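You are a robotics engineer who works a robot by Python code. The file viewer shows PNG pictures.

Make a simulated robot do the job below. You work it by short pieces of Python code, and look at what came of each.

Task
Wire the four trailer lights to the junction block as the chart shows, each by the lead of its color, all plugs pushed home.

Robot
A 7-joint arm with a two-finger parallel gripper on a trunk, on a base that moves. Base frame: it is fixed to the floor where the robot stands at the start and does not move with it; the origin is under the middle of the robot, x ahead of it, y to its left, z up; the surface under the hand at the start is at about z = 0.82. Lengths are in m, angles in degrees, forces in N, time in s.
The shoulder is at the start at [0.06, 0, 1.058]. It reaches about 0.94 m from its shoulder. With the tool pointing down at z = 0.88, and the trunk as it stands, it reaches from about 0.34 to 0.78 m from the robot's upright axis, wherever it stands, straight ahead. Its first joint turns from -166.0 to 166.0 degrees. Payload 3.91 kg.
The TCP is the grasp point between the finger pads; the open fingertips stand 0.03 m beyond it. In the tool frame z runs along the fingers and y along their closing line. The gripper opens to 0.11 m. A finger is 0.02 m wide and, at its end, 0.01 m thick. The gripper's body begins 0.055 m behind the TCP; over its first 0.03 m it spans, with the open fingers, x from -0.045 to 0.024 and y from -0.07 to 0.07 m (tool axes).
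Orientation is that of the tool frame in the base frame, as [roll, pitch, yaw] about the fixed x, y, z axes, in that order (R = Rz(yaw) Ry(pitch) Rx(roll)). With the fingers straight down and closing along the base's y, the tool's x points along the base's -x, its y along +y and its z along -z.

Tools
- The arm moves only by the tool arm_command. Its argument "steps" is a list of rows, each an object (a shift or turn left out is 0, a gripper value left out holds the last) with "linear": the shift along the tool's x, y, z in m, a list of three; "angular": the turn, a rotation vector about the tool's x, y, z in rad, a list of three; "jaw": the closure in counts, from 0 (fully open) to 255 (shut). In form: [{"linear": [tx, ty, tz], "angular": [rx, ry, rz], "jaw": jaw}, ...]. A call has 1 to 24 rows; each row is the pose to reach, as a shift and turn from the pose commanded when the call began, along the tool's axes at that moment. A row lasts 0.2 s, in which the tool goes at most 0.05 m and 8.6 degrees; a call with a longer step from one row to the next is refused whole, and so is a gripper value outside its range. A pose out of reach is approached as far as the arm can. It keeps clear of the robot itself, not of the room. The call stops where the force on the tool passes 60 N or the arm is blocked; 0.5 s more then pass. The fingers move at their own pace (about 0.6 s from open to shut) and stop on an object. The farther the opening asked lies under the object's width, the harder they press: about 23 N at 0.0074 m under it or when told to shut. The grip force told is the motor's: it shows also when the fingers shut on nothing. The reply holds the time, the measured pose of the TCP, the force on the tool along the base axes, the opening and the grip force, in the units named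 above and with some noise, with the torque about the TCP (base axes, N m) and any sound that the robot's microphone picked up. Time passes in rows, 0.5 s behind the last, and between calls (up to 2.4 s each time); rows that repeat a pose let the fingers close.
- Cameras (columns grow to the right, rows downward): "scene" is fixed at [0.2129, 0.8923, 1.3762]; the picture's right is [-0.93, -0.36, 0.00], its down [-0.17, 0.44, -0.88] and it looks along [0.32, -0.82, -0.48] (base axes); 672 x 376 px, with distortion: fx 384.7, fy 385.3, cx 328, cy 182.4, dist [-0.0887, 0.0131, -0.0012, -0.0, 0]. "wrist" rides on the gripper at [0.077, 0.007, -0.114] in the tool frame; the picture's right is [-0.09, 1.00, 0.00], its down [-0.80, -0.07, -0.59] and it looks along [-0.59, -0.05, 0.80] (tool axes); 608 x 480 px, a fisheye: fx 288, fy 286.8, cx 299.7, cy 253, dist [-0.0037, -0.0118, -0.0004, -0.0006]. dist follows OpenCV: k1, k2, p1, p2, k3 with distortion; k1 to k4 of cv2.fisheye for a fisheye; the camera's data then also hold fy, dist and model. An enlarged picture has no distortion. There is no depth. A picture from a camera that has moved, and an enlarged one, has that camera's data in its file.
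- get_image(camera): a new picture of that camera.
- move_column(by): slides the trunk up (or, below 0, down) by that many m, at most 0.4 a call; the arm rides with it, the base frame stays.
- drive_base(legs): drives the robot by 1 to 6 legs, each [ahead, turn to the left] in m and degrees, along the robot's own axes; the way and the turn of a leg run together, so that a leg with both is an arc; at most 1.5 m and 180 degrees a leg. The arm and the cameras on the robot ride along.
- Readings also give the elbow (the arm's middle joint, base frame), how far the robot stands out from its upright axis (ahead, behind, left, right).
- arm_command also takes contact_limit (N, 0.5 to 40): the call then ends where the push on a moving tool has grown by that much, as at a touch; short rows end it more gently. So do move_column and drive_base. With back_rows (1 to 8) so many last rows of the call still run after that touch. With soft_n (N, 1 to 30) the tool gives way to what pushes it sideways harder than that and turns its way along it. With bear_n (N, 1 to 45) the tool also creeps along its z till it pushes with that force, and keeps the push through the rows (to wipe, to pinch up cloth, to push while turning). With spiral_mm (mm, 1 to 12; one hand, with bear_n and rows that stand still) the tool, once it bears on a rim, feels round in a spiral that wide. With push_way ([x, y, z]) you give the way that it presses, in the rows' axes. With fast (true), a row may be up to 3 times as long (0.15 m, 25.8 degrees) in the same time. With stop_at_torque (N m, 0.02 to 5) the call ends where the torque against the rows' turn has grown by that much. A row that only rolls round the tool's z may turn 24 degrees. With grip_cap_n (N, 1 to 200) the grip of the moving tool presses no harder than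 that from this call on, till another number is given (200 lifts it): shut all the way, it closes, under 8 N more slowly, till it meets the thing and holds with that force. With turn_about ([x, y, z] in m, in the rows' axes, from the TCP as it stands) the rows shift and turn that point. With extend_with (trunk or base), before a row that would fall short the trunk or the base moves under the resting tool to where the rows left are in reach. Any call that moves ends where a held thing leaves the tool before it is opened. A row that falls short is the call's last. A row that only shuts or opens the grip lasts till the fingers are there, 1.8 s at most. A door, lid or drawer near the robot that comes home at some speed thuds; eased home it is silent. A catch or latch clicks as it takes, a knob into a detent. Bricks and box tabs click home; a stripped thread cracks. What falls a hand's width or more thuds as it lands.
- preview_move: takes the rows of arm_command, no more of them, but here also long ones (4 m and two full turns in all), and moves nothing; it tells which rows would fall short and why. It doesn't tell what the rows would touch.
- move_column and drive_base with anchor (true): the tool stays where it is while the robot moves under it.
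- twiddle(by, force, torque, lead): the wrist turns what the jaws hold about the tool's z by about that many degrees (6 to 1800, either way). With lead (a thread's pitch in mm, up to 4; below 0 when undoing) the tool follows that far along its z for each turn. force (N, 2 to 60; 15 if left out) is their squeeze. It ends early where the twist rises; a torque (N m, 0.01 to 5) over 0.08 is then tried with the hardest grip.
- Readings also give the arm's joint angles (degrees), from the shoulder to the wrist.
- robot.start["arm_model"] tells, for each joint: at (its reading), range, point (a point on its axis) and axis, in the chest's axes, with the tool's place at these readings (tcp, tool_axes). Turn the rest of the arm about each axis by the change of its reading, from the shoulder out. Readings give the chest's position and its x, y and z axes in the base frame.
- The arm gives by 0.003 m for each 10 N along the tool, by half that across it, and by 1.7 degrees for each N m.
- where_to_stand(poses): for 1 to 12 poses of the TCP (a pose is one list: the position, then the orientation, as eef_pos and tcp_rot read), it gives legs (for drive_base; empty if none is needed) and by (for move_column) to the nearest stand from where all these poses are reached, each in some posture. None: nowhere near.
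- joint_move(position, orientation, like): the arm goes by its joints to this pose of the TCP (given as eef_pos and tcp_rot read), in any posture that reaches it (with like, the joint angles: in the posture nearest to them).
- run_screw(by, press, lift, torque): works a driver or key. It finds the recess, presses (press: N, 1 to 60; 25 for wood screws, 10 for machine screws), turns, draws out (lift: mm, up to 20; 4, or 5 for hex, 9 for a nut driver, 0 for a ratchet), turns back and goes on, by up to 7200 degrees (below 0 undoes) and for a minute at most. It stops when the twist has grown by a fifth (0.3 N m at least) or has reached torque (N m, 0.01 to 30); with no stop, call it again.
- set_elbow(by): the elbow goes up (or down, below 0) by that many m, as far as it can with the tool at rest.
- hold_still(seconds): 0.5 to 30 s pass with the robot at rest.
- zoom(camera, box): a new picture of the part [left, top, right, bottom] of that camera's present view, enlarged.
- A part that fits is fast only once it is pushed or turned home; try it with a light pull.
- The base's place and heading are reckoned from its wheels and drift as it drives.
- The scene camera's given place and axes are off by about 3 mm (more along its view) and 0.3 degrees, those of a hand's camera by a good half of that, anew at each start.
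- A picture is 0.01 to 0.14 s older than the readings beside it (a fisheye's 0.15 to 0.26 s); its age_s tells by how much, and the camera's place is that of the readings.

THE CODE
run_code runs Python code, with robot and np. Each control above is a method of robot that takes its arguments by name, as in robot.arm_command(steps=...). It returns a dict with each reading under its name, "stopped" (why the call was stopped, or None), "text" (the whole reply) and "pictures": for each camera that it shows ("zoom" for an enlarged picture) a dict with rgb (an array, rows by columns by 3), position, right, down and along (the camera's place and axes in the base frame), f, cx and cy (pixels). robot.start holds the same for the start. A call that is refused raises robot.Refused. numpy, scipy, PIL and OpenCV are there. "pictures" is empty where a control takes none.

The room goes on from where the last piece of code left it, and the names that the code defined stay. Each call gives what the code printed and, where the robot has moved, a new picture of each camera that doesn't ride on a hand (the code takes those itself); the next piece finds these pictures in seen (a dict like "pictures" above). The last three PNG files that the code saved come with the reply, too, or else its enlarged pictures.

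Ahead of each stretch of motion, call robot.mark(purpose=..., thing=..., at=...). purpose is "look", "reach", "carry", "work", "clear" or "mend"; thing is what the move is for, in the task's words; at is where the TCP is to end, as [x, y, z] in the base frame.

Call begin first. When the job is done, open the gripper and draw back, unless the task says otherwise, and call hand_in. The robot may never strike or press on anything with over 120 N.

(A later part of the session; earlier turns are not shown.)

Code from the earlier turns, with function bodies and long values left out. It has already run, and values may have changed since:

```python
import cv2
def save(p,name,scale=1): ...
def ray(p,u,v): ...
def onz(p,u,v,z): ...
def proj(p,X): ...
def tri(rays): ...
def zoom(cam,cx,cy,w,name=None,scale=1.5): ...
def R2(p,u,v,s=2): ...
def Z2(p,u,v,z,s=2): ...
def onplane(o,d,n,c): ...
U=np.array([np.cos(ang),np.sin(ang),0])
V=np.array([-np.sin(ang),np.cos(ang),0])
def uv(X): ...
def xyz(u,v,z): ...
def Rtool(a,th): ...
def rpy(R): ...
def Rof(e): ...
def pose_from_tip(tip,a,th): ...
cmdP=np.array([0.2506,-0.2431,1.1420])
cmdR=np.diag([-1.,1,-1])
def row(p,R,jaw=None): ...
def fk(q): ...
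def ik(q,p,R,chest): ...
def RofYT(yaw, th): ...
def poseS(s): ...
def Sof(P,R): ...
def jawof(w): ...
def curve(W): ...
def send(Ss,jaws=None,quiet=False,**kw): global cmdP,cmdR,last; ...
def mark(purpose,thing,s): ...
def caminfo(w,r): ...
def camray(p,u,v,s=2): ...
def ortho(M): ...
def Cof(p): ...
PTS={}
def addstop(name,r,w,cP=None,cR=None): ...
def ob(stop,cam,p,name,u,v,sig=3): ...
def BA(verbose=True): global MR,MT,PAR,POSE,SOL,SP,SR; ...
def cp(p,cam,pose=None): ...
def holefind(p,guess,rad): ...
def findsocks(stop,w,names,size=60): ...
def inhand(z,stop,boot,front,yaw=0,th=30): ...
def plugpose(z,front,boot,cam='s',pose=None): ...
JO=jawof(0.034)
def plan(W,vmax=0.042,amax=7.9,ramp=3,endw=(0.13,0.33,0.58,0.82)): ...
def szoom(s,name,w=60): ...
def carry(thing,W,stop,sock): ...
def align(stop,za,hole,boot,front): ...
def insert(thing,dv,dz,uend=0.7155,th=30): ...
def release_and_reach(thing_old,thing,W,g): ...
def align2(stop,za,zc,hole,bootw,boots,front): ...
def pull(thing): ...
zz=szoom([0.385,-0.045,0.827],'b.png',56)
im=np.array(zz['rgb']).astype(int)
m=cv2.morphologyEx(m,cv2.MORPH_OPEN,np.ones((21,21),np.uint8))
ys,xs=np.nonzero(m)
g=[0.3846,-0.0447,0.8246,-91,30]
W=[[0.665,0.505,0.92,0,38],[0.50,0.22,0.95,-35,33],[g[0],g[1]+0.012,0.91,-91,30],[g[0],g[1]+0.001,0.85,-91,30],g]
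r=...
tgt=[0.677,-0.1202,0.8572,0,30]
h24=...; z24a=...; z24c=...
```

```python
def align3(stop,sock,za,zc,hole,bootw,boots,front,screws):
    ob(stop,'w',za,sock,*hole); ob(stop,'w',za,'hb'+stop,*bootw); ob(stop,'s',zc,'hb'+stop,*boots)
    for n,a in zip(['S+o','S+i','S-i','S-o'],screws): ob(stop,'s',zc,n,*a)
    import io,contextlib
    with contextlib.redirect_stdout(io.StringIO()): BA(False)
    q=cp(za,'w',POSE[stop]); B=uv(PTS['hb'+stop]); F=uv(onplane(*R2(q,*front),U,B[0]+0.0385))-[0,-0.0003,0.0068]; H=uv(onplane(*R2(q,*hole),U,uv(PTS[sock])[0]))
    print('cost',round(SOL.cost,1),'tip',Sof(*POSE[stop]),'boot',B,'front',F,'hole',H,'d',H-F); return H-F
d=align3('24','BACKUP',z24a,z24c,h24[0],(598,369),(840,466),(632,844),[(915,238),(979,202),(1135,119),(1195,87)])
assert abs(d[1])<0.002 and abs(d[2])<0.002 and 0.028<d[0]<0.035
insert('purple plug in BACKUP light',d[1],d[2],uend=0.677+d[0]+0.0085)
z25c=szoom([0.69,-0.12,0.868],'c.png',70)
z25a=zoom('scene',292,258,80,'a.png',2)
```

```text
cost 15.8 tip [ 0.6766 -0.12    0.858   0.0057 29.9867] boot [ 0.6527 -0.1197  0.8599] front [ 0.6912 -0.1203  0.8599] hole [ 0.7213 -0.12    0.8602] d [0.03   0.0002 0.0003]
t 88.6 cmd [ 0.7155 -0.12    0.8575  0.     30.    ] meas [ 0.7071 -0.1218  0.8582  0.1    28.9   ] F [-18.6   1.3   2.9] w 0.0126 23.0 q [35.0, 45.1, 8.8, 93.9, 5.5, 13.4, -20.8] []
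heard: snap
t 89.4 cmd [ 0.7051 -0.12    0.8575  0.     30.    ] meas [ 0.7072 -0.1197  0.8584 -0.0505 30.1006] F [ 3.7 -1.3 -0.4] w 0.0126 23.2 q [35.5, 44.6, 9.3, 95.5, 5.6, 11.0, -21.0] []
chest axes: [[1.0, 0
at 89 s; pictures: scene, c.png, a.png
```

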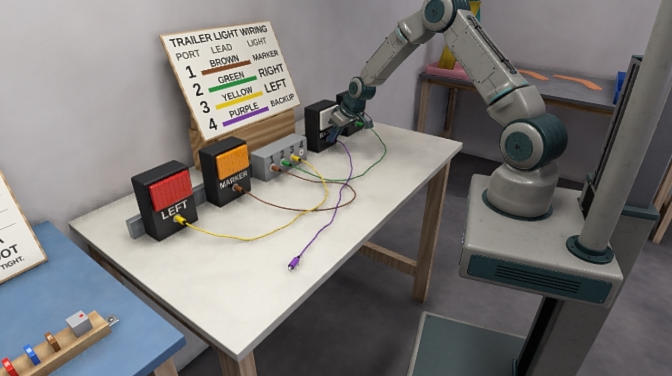

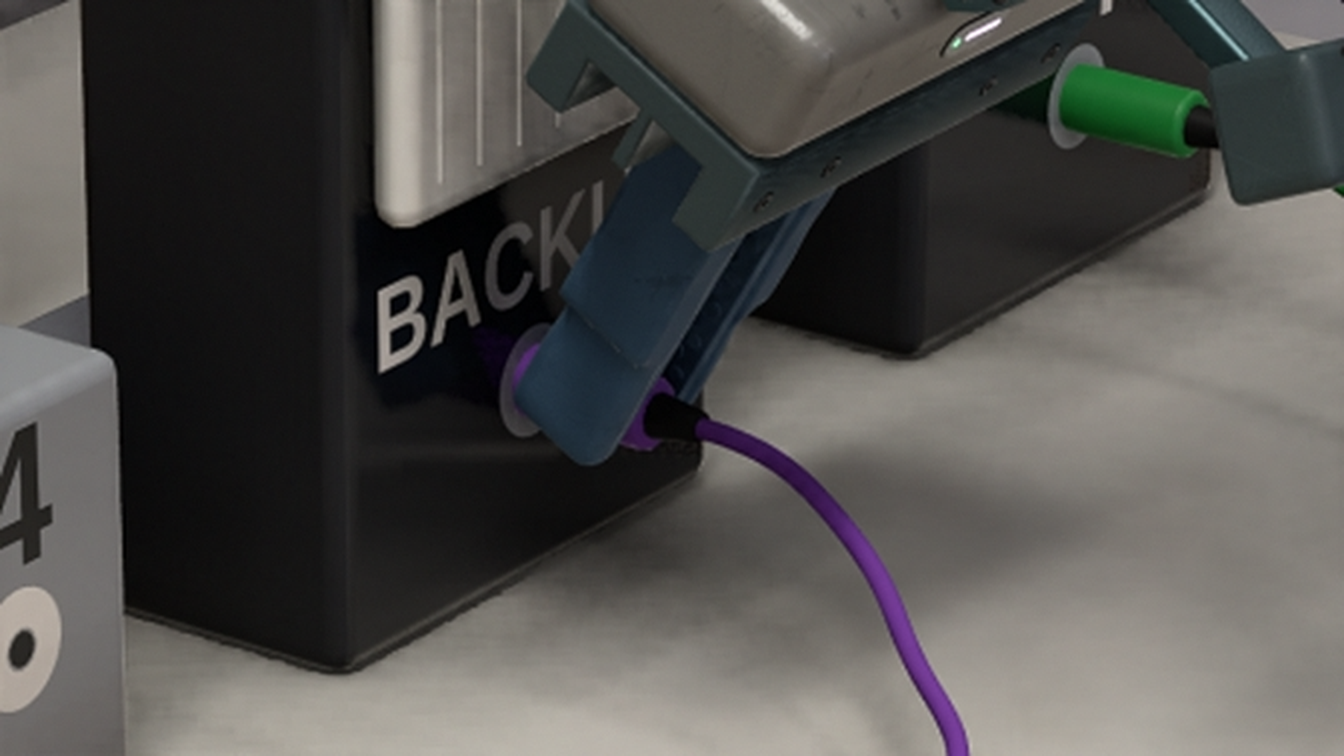

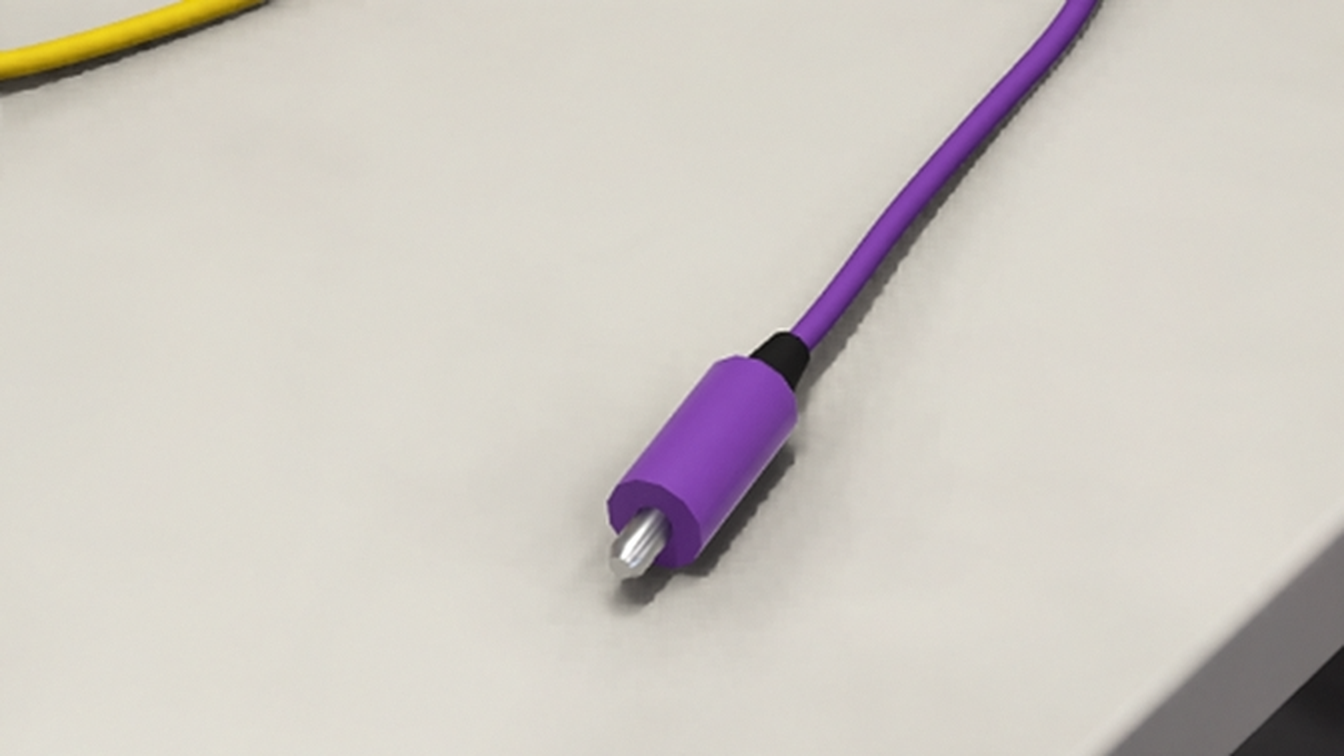

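```python
ZP=0.827
cP_,yP=plugpose(z25a,(654,522),(791,348))
a=np.radians(yP); dd=np.array([np.cos(a),np.sin(a)])
g=[cP_[0],cP_[1],0.8255,yP,30]
W=[[0.672,-0.12,0.92,0,30],[0.54,0.12,0.96,50,30],[*(cP_[:2]-0.012*dd),0.91,yP,30],[*(cP_[:2]-0.001*dd),0.85,yP,30],g]
r=release_and_reach('purple plug in BACKUP light','purple lead, left plug',W,g)
if r['ft_force'][2]<4 and not r['stopped']: r=send([g],[255])
z26a=zoom('wrist',303,215,120,'a.png',1); z26c=szoom(g,'c.png',70)
```

```text
plug [0.4126 0.4377 0.827 ] len 0.0379 yaw 101.9
21 every row is in reach
open 0.0337 chest axes: [[1.0, 0.0003, 0.0
t 94.8 cmd [  0.4126   0.4377   0.8255 101.8672  30.    ] meas [  0.4141   0.4386   0.8262 101.9     29.9   ] F [-0.1 -0.3 -0.7] w 0.0337 0.1 q [6.9, 51.0, 41.9, 108.2, -12.8, 17.3, -56.3] []
t 95.4 cmd [  0.4126   0.4377   0.8255 101.8672  30.    ] meas [  0.4107   0.439    0.8261 101.9     29.9   ] F [ 0.1 -0.3  0.8] w 0.0126 23.4 q [6.9, 50.9, 41.8, 108.3, -12.8, 17.2, -56.2] []
at 95 s; pictures: scene, a.png, c.png
```

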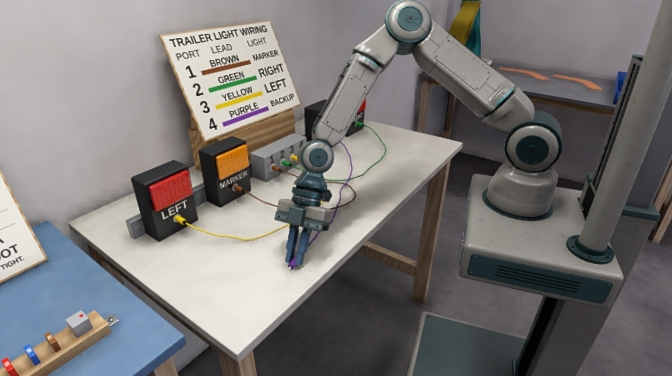

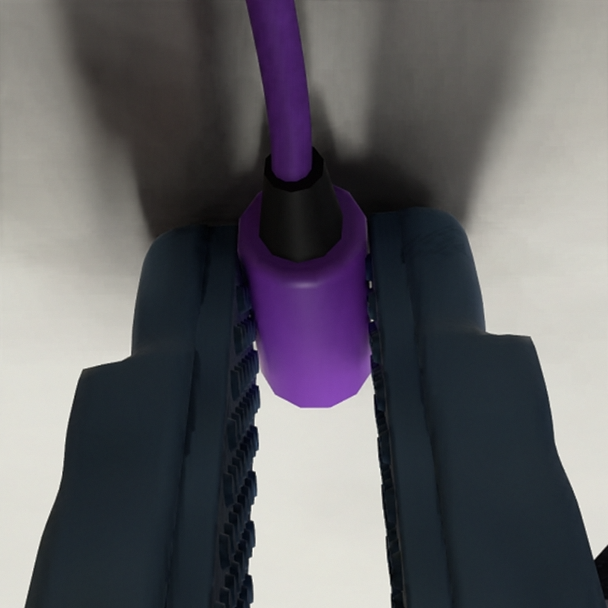

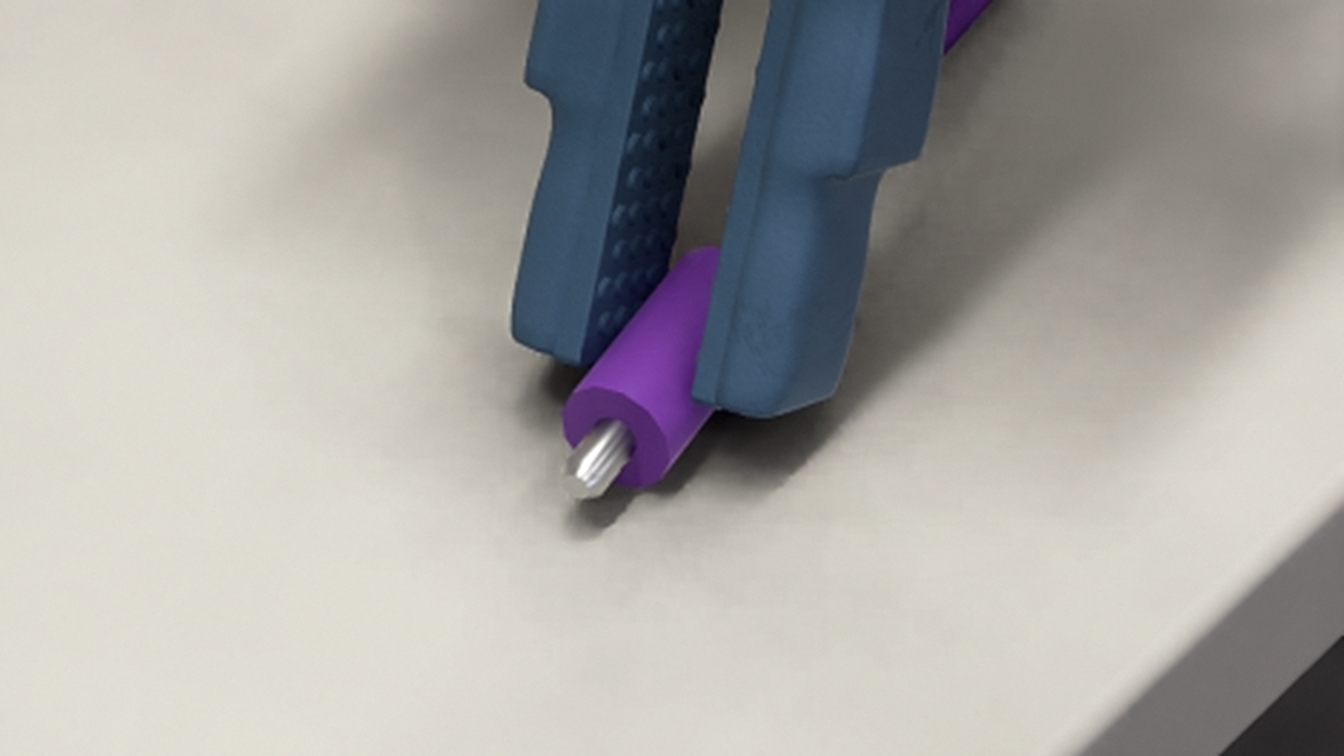

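```python
tgt=[0.677,0.031,0.8588,0,30]
w27,z27a,z27c,h27=carry('purple lead plug to port 4',[[0.42,0.43,0.90,98,30],[0.53,0.27,1.0,50,30],[0.635,0.045,0.96,3,30],[0.663,0.031,0.868,0,30],tgt],'27','4')
z27b=zoom('scene',320,190,240,'b.png',1.5)
```

```text
19 every row is in reach
t 99.7 cmd [ 0.677   0.031   0.8588  0.     30.    ] meas [ 0.6776  0.0322  0.8593  0.     29.9   ] F [0.1 0.4 0.2] w 0.0126 23.2 q [11.6, 39.4, -1.6, 105.5, 1.2, 5.2, 0.8] []
27 [array([ 0.6776,  0.0322,  0.8593,  0.    , 29.9   ]), array([ 0.6765,  0.0301,  0.8596,  0.0863, 29.9139]), array([ 0.677 ,  0.031 ,  0.8588,  0.    , 30.    ])]
hole pred [656.9779 931.5501] found (array([644.1704, 932.104 ]), (np.int32(49), np.int32(44), np.int32(1596)))
at 100 s; pictures: scene, a.png, c.png, b.png
```

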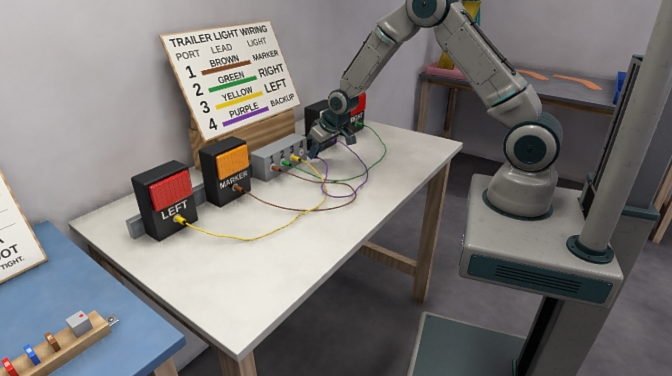

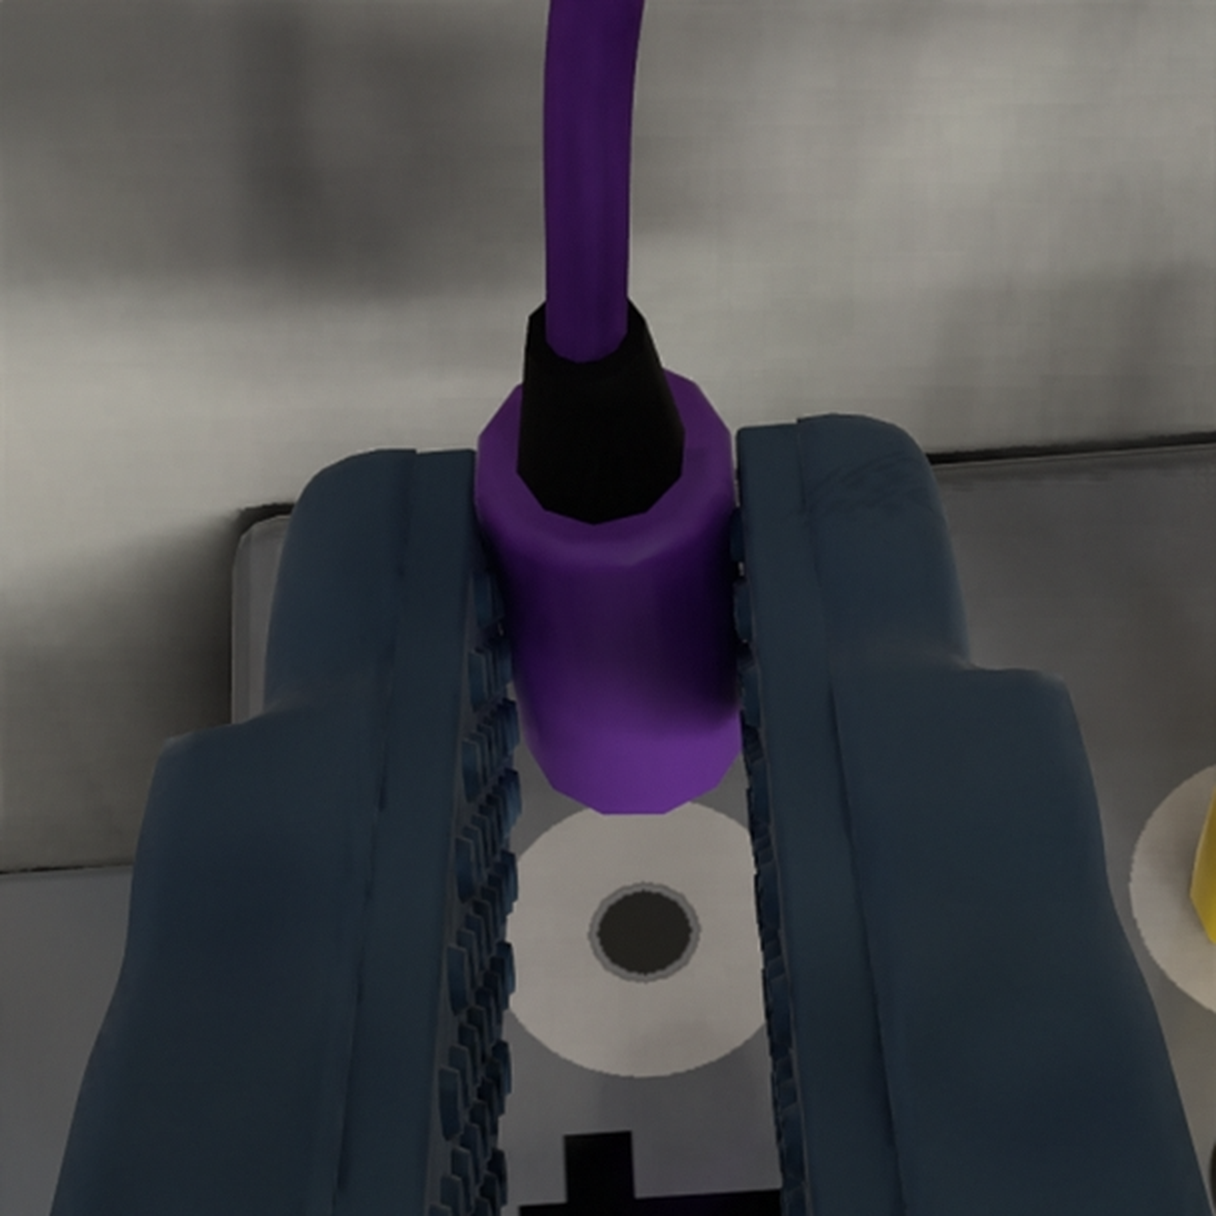

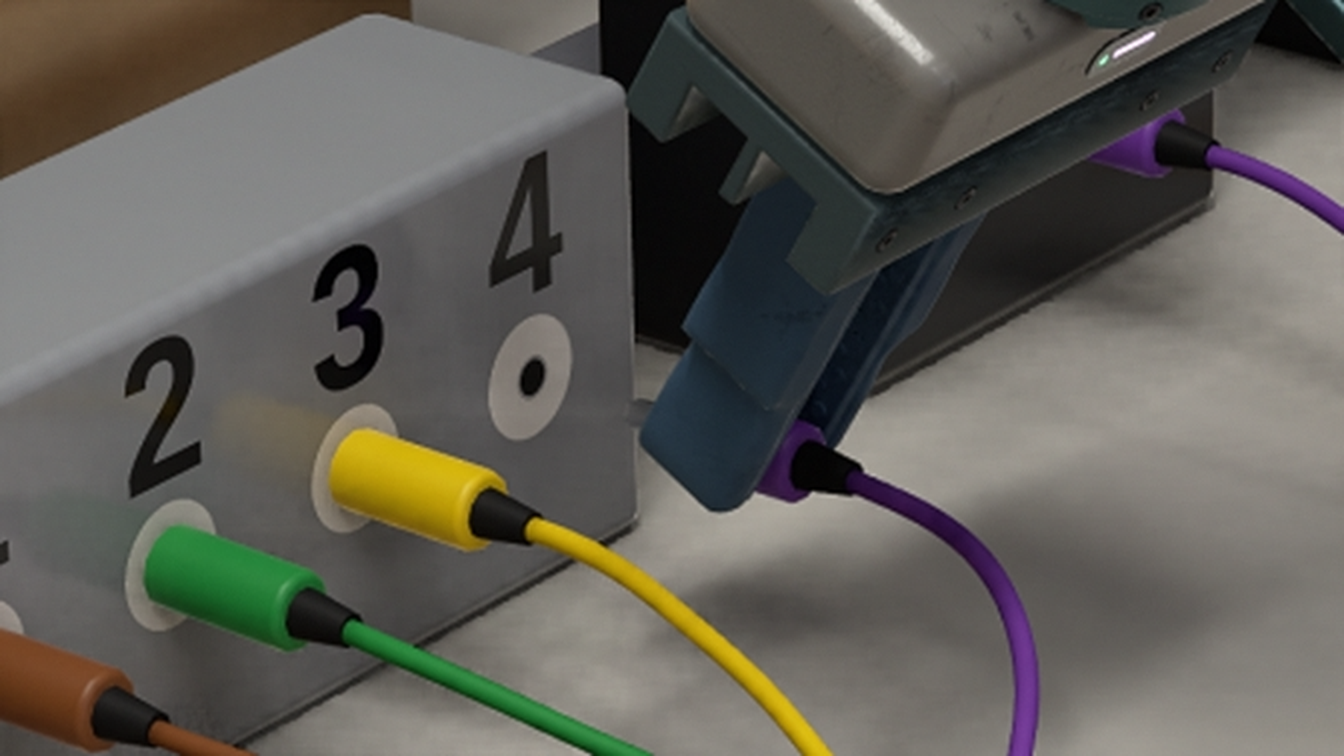

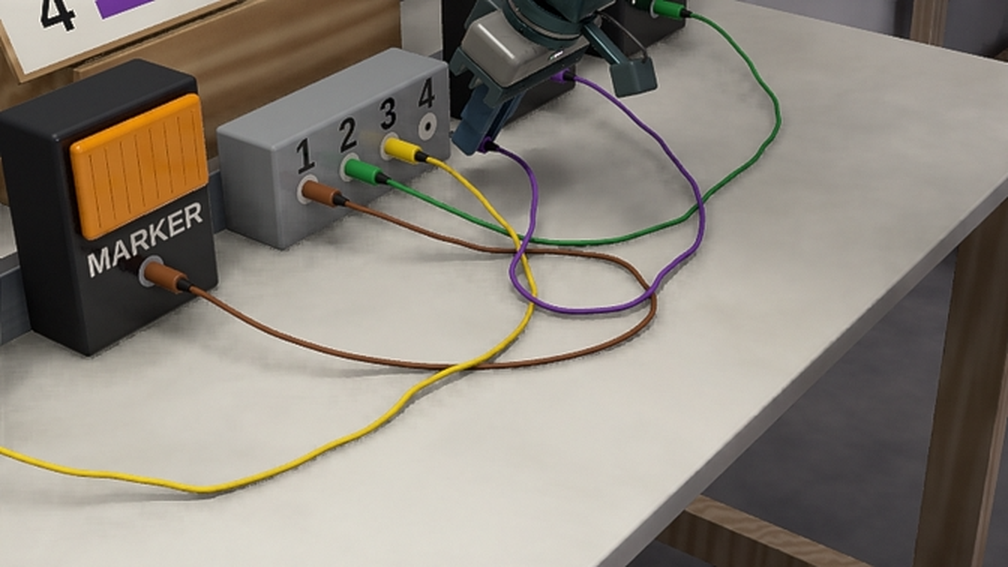

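```python
d=align3('27','4',z27a,z27c,h27[0],(586,333),(851,479),(634,816),[(887,241),(967,197),(1149,100),(1222,62)])
assert abs(d[1])<0.002 and abs(d[2])<0.002 and 0.028<d[0]<0.035
insert('purple plug in port 4',d[1],d[2],uend=0.677+d[0]+0.0078)
z28c=szoom([0.69,0.031,0.868],'c.png',70)
```

```text
cost 17.0 tip [ 0.677   0.0315  0.8594  0.0571 29.9242] boot [0.6521 0.0314 0.8599] front [0.6906 0.0315 0.8599] hole [0.7215 0.0305 0.8601] d [ 0.031  -0.001   0.0002]
t 102.2 cmd [ 0.7158  0.03    0.859   0.     30.    ] meas [ 0.7089  0.0294  0.859   0.0485 29.0001] F [-13.7   0.6  -0.6] w 0.0126 23.3 q [12.2, 43.1, -1.4, 97.4, 1.1, 10.8, 0.6] []
heard: snap
t 102.9 cmd [ 0.7069  0.03    0.859   0.     30.    ] meas [ 0.7081  0.03    0.86    0.2503 30.2001] F [ 3.3  0.3 -1. ] w 0.0126 23.1 q [12.2, 42.6, -1.3, 98.9, 1.1, 8.3, 0.5] []
chest axes: [[1.0, 0
at 103 s; pictures: scene, c.png
```

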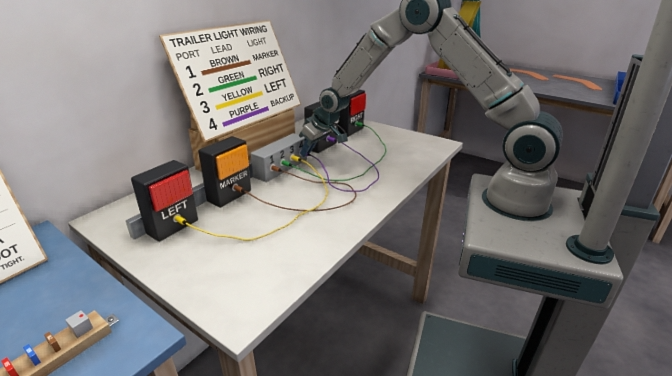

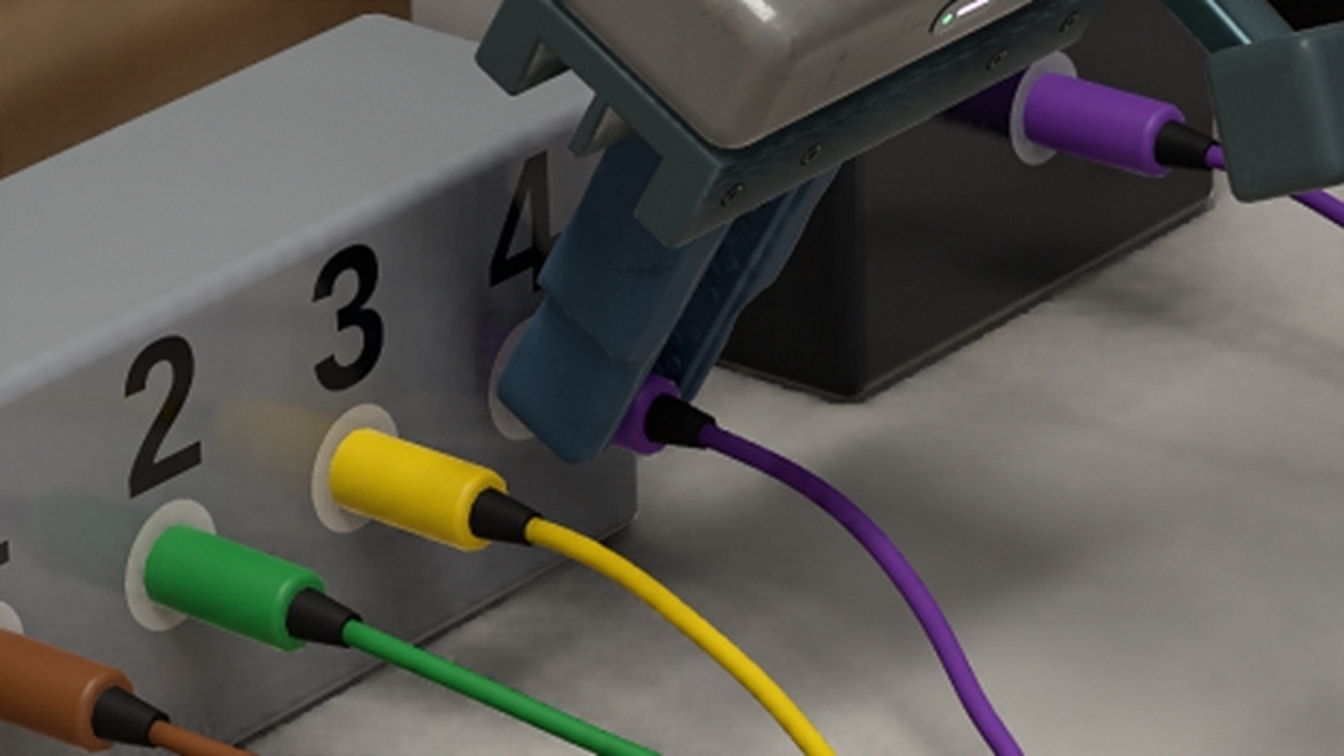

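```python
c=Sof(cmdP,cmdR); c[0]=0.708
end=[0.55,0.03,1.03,0,30]
mark('clear','purple plug in port 4',end)
send([c],[JO])
Ss=plan([[0.67,0.03,0.925,0,30],end])
n=len(Ss); jaws=[JO if s[2]<0.90 else JO*max(0,1-(s[2]-0.90)/0.09) for s in Ss]
r=send(Ss,jaws); print(r['text'].split('\n')[-1])
f1=szoom([0.69,0.10,0.868],'a.png',75)
f2=szoom([0.69,-0.21,0.868],'b.png',75)
f3=szoom([0.69,0.43,0.868],'c.png',120)
```

```text
t 103.5 cmd [ 0.708  0.03   0.859  0.    30.   ] meas [ 0.7084  0.0296  0.8586  0.1503 30.2001] F [ 0.1  0.4 -0.4] w 0.0337 0.0 q [12.2, 42.6, -1.3, 99.0, 1.1, 8.2, 0.5] []
t 105.7 cmd [ 0.55  0.03  1.03  0.   30.  ] meas [ 0.55    0.0311  1.0305  0.15   30.0006] F [-0.8 -0.5 -0.3] w 0.1099 0.1 q [8.9, 6.9, -3.9, 123.3, -0.7, 19.8, 2.5] []
chest axes: [[1.0, 0.0, 0.0], [0.0, 1.0, -0.0001], [0.0, 0.0001, 1.0]]
at 106 s; pictures: scene, a.png, b.png, c.png
```

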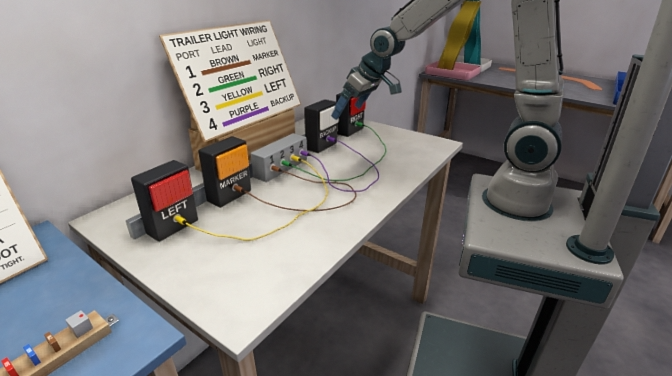

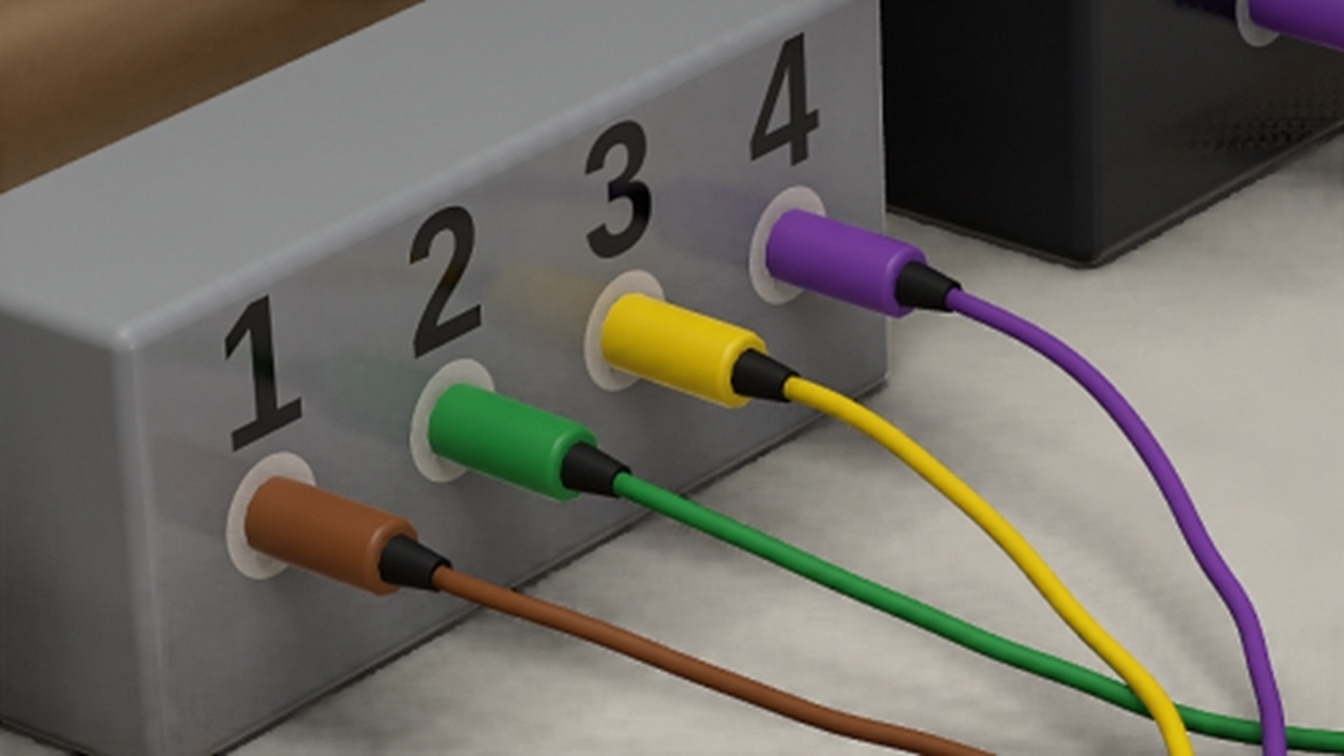

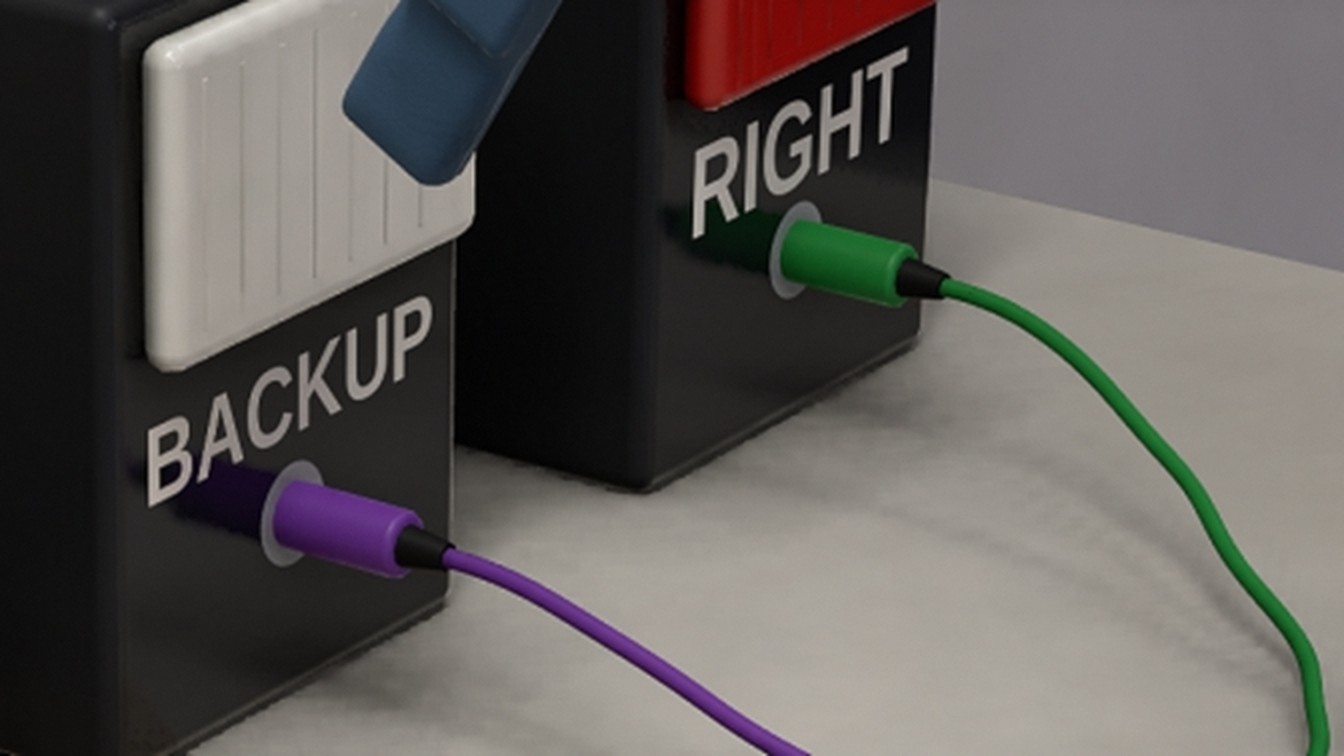

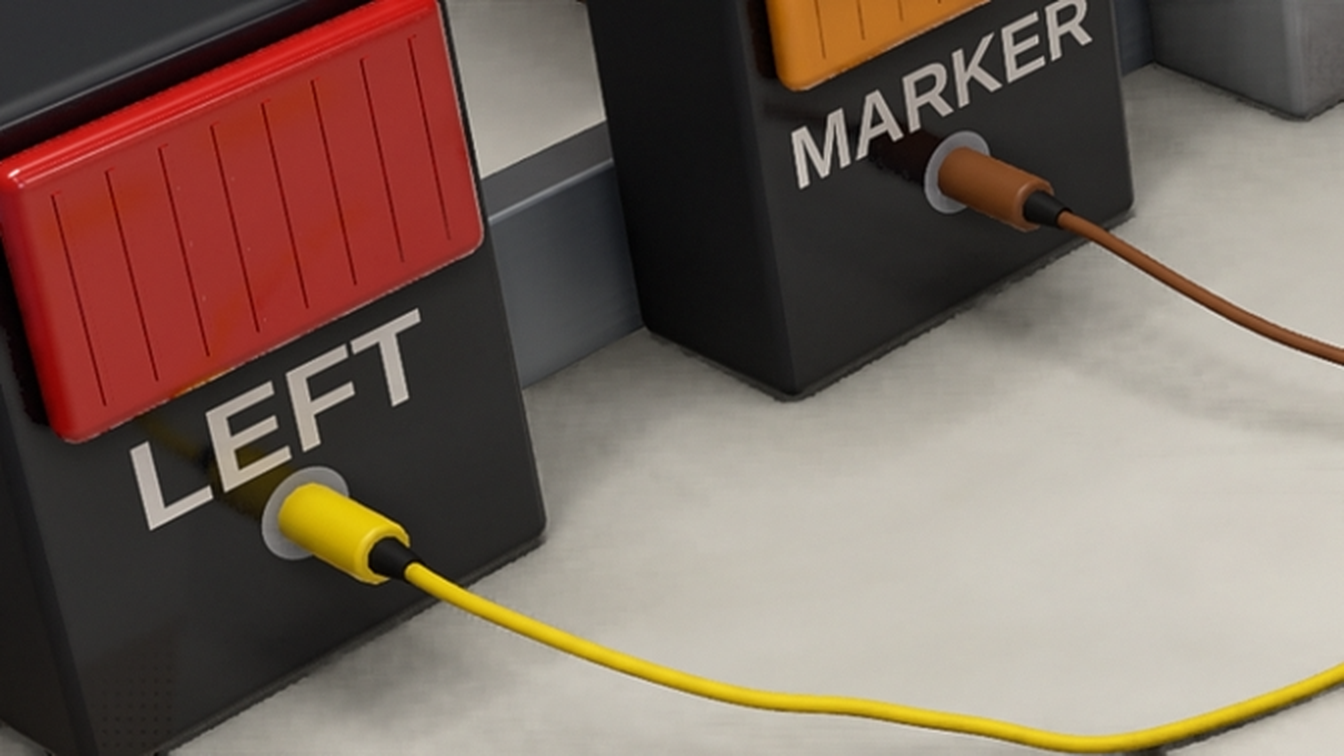

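```python
for k,z,a in [('1',f1,(440,576)),('2',f1,(621,482)),('3',f1,(790,388)),('4',f1,(951,297)),('BACKUP',f2,(448,556)),('RIGHT',f2,(945,286)),('LEFT',f3,(411,571)),('MARKER',f3,(1063,218))]:
    H=uv(PTS[k]); B=uv(onplane(*R2(cp(z,'s'),*a),V,H[1])); print(k,'stands out mm',round((H[0]-B[0])*1e3,1),'dz mm',round((B[2]-H[2])*1e3,1))
```

```text
1 stands out mm 37.7 dz mm -0.6
2 stands out mm 38.0 dz mm -1.2
3 stands out mm 37.9 dz mm -1.0
4 stands out mm 38.0 dz mm -0.4
BACKUP stands out mm 37.7 dz mm 0.2
RIGHT stands out mm 37.5 dz mm -0.2
LEFT stands out mm 37.5 dz mm -0.2
MARKER stands out mm 37.5 dz mm -0.7
at 106 s; pictures: none, as the robot has not moved
```

Request:
hand_in()

```text
Handed in.
```

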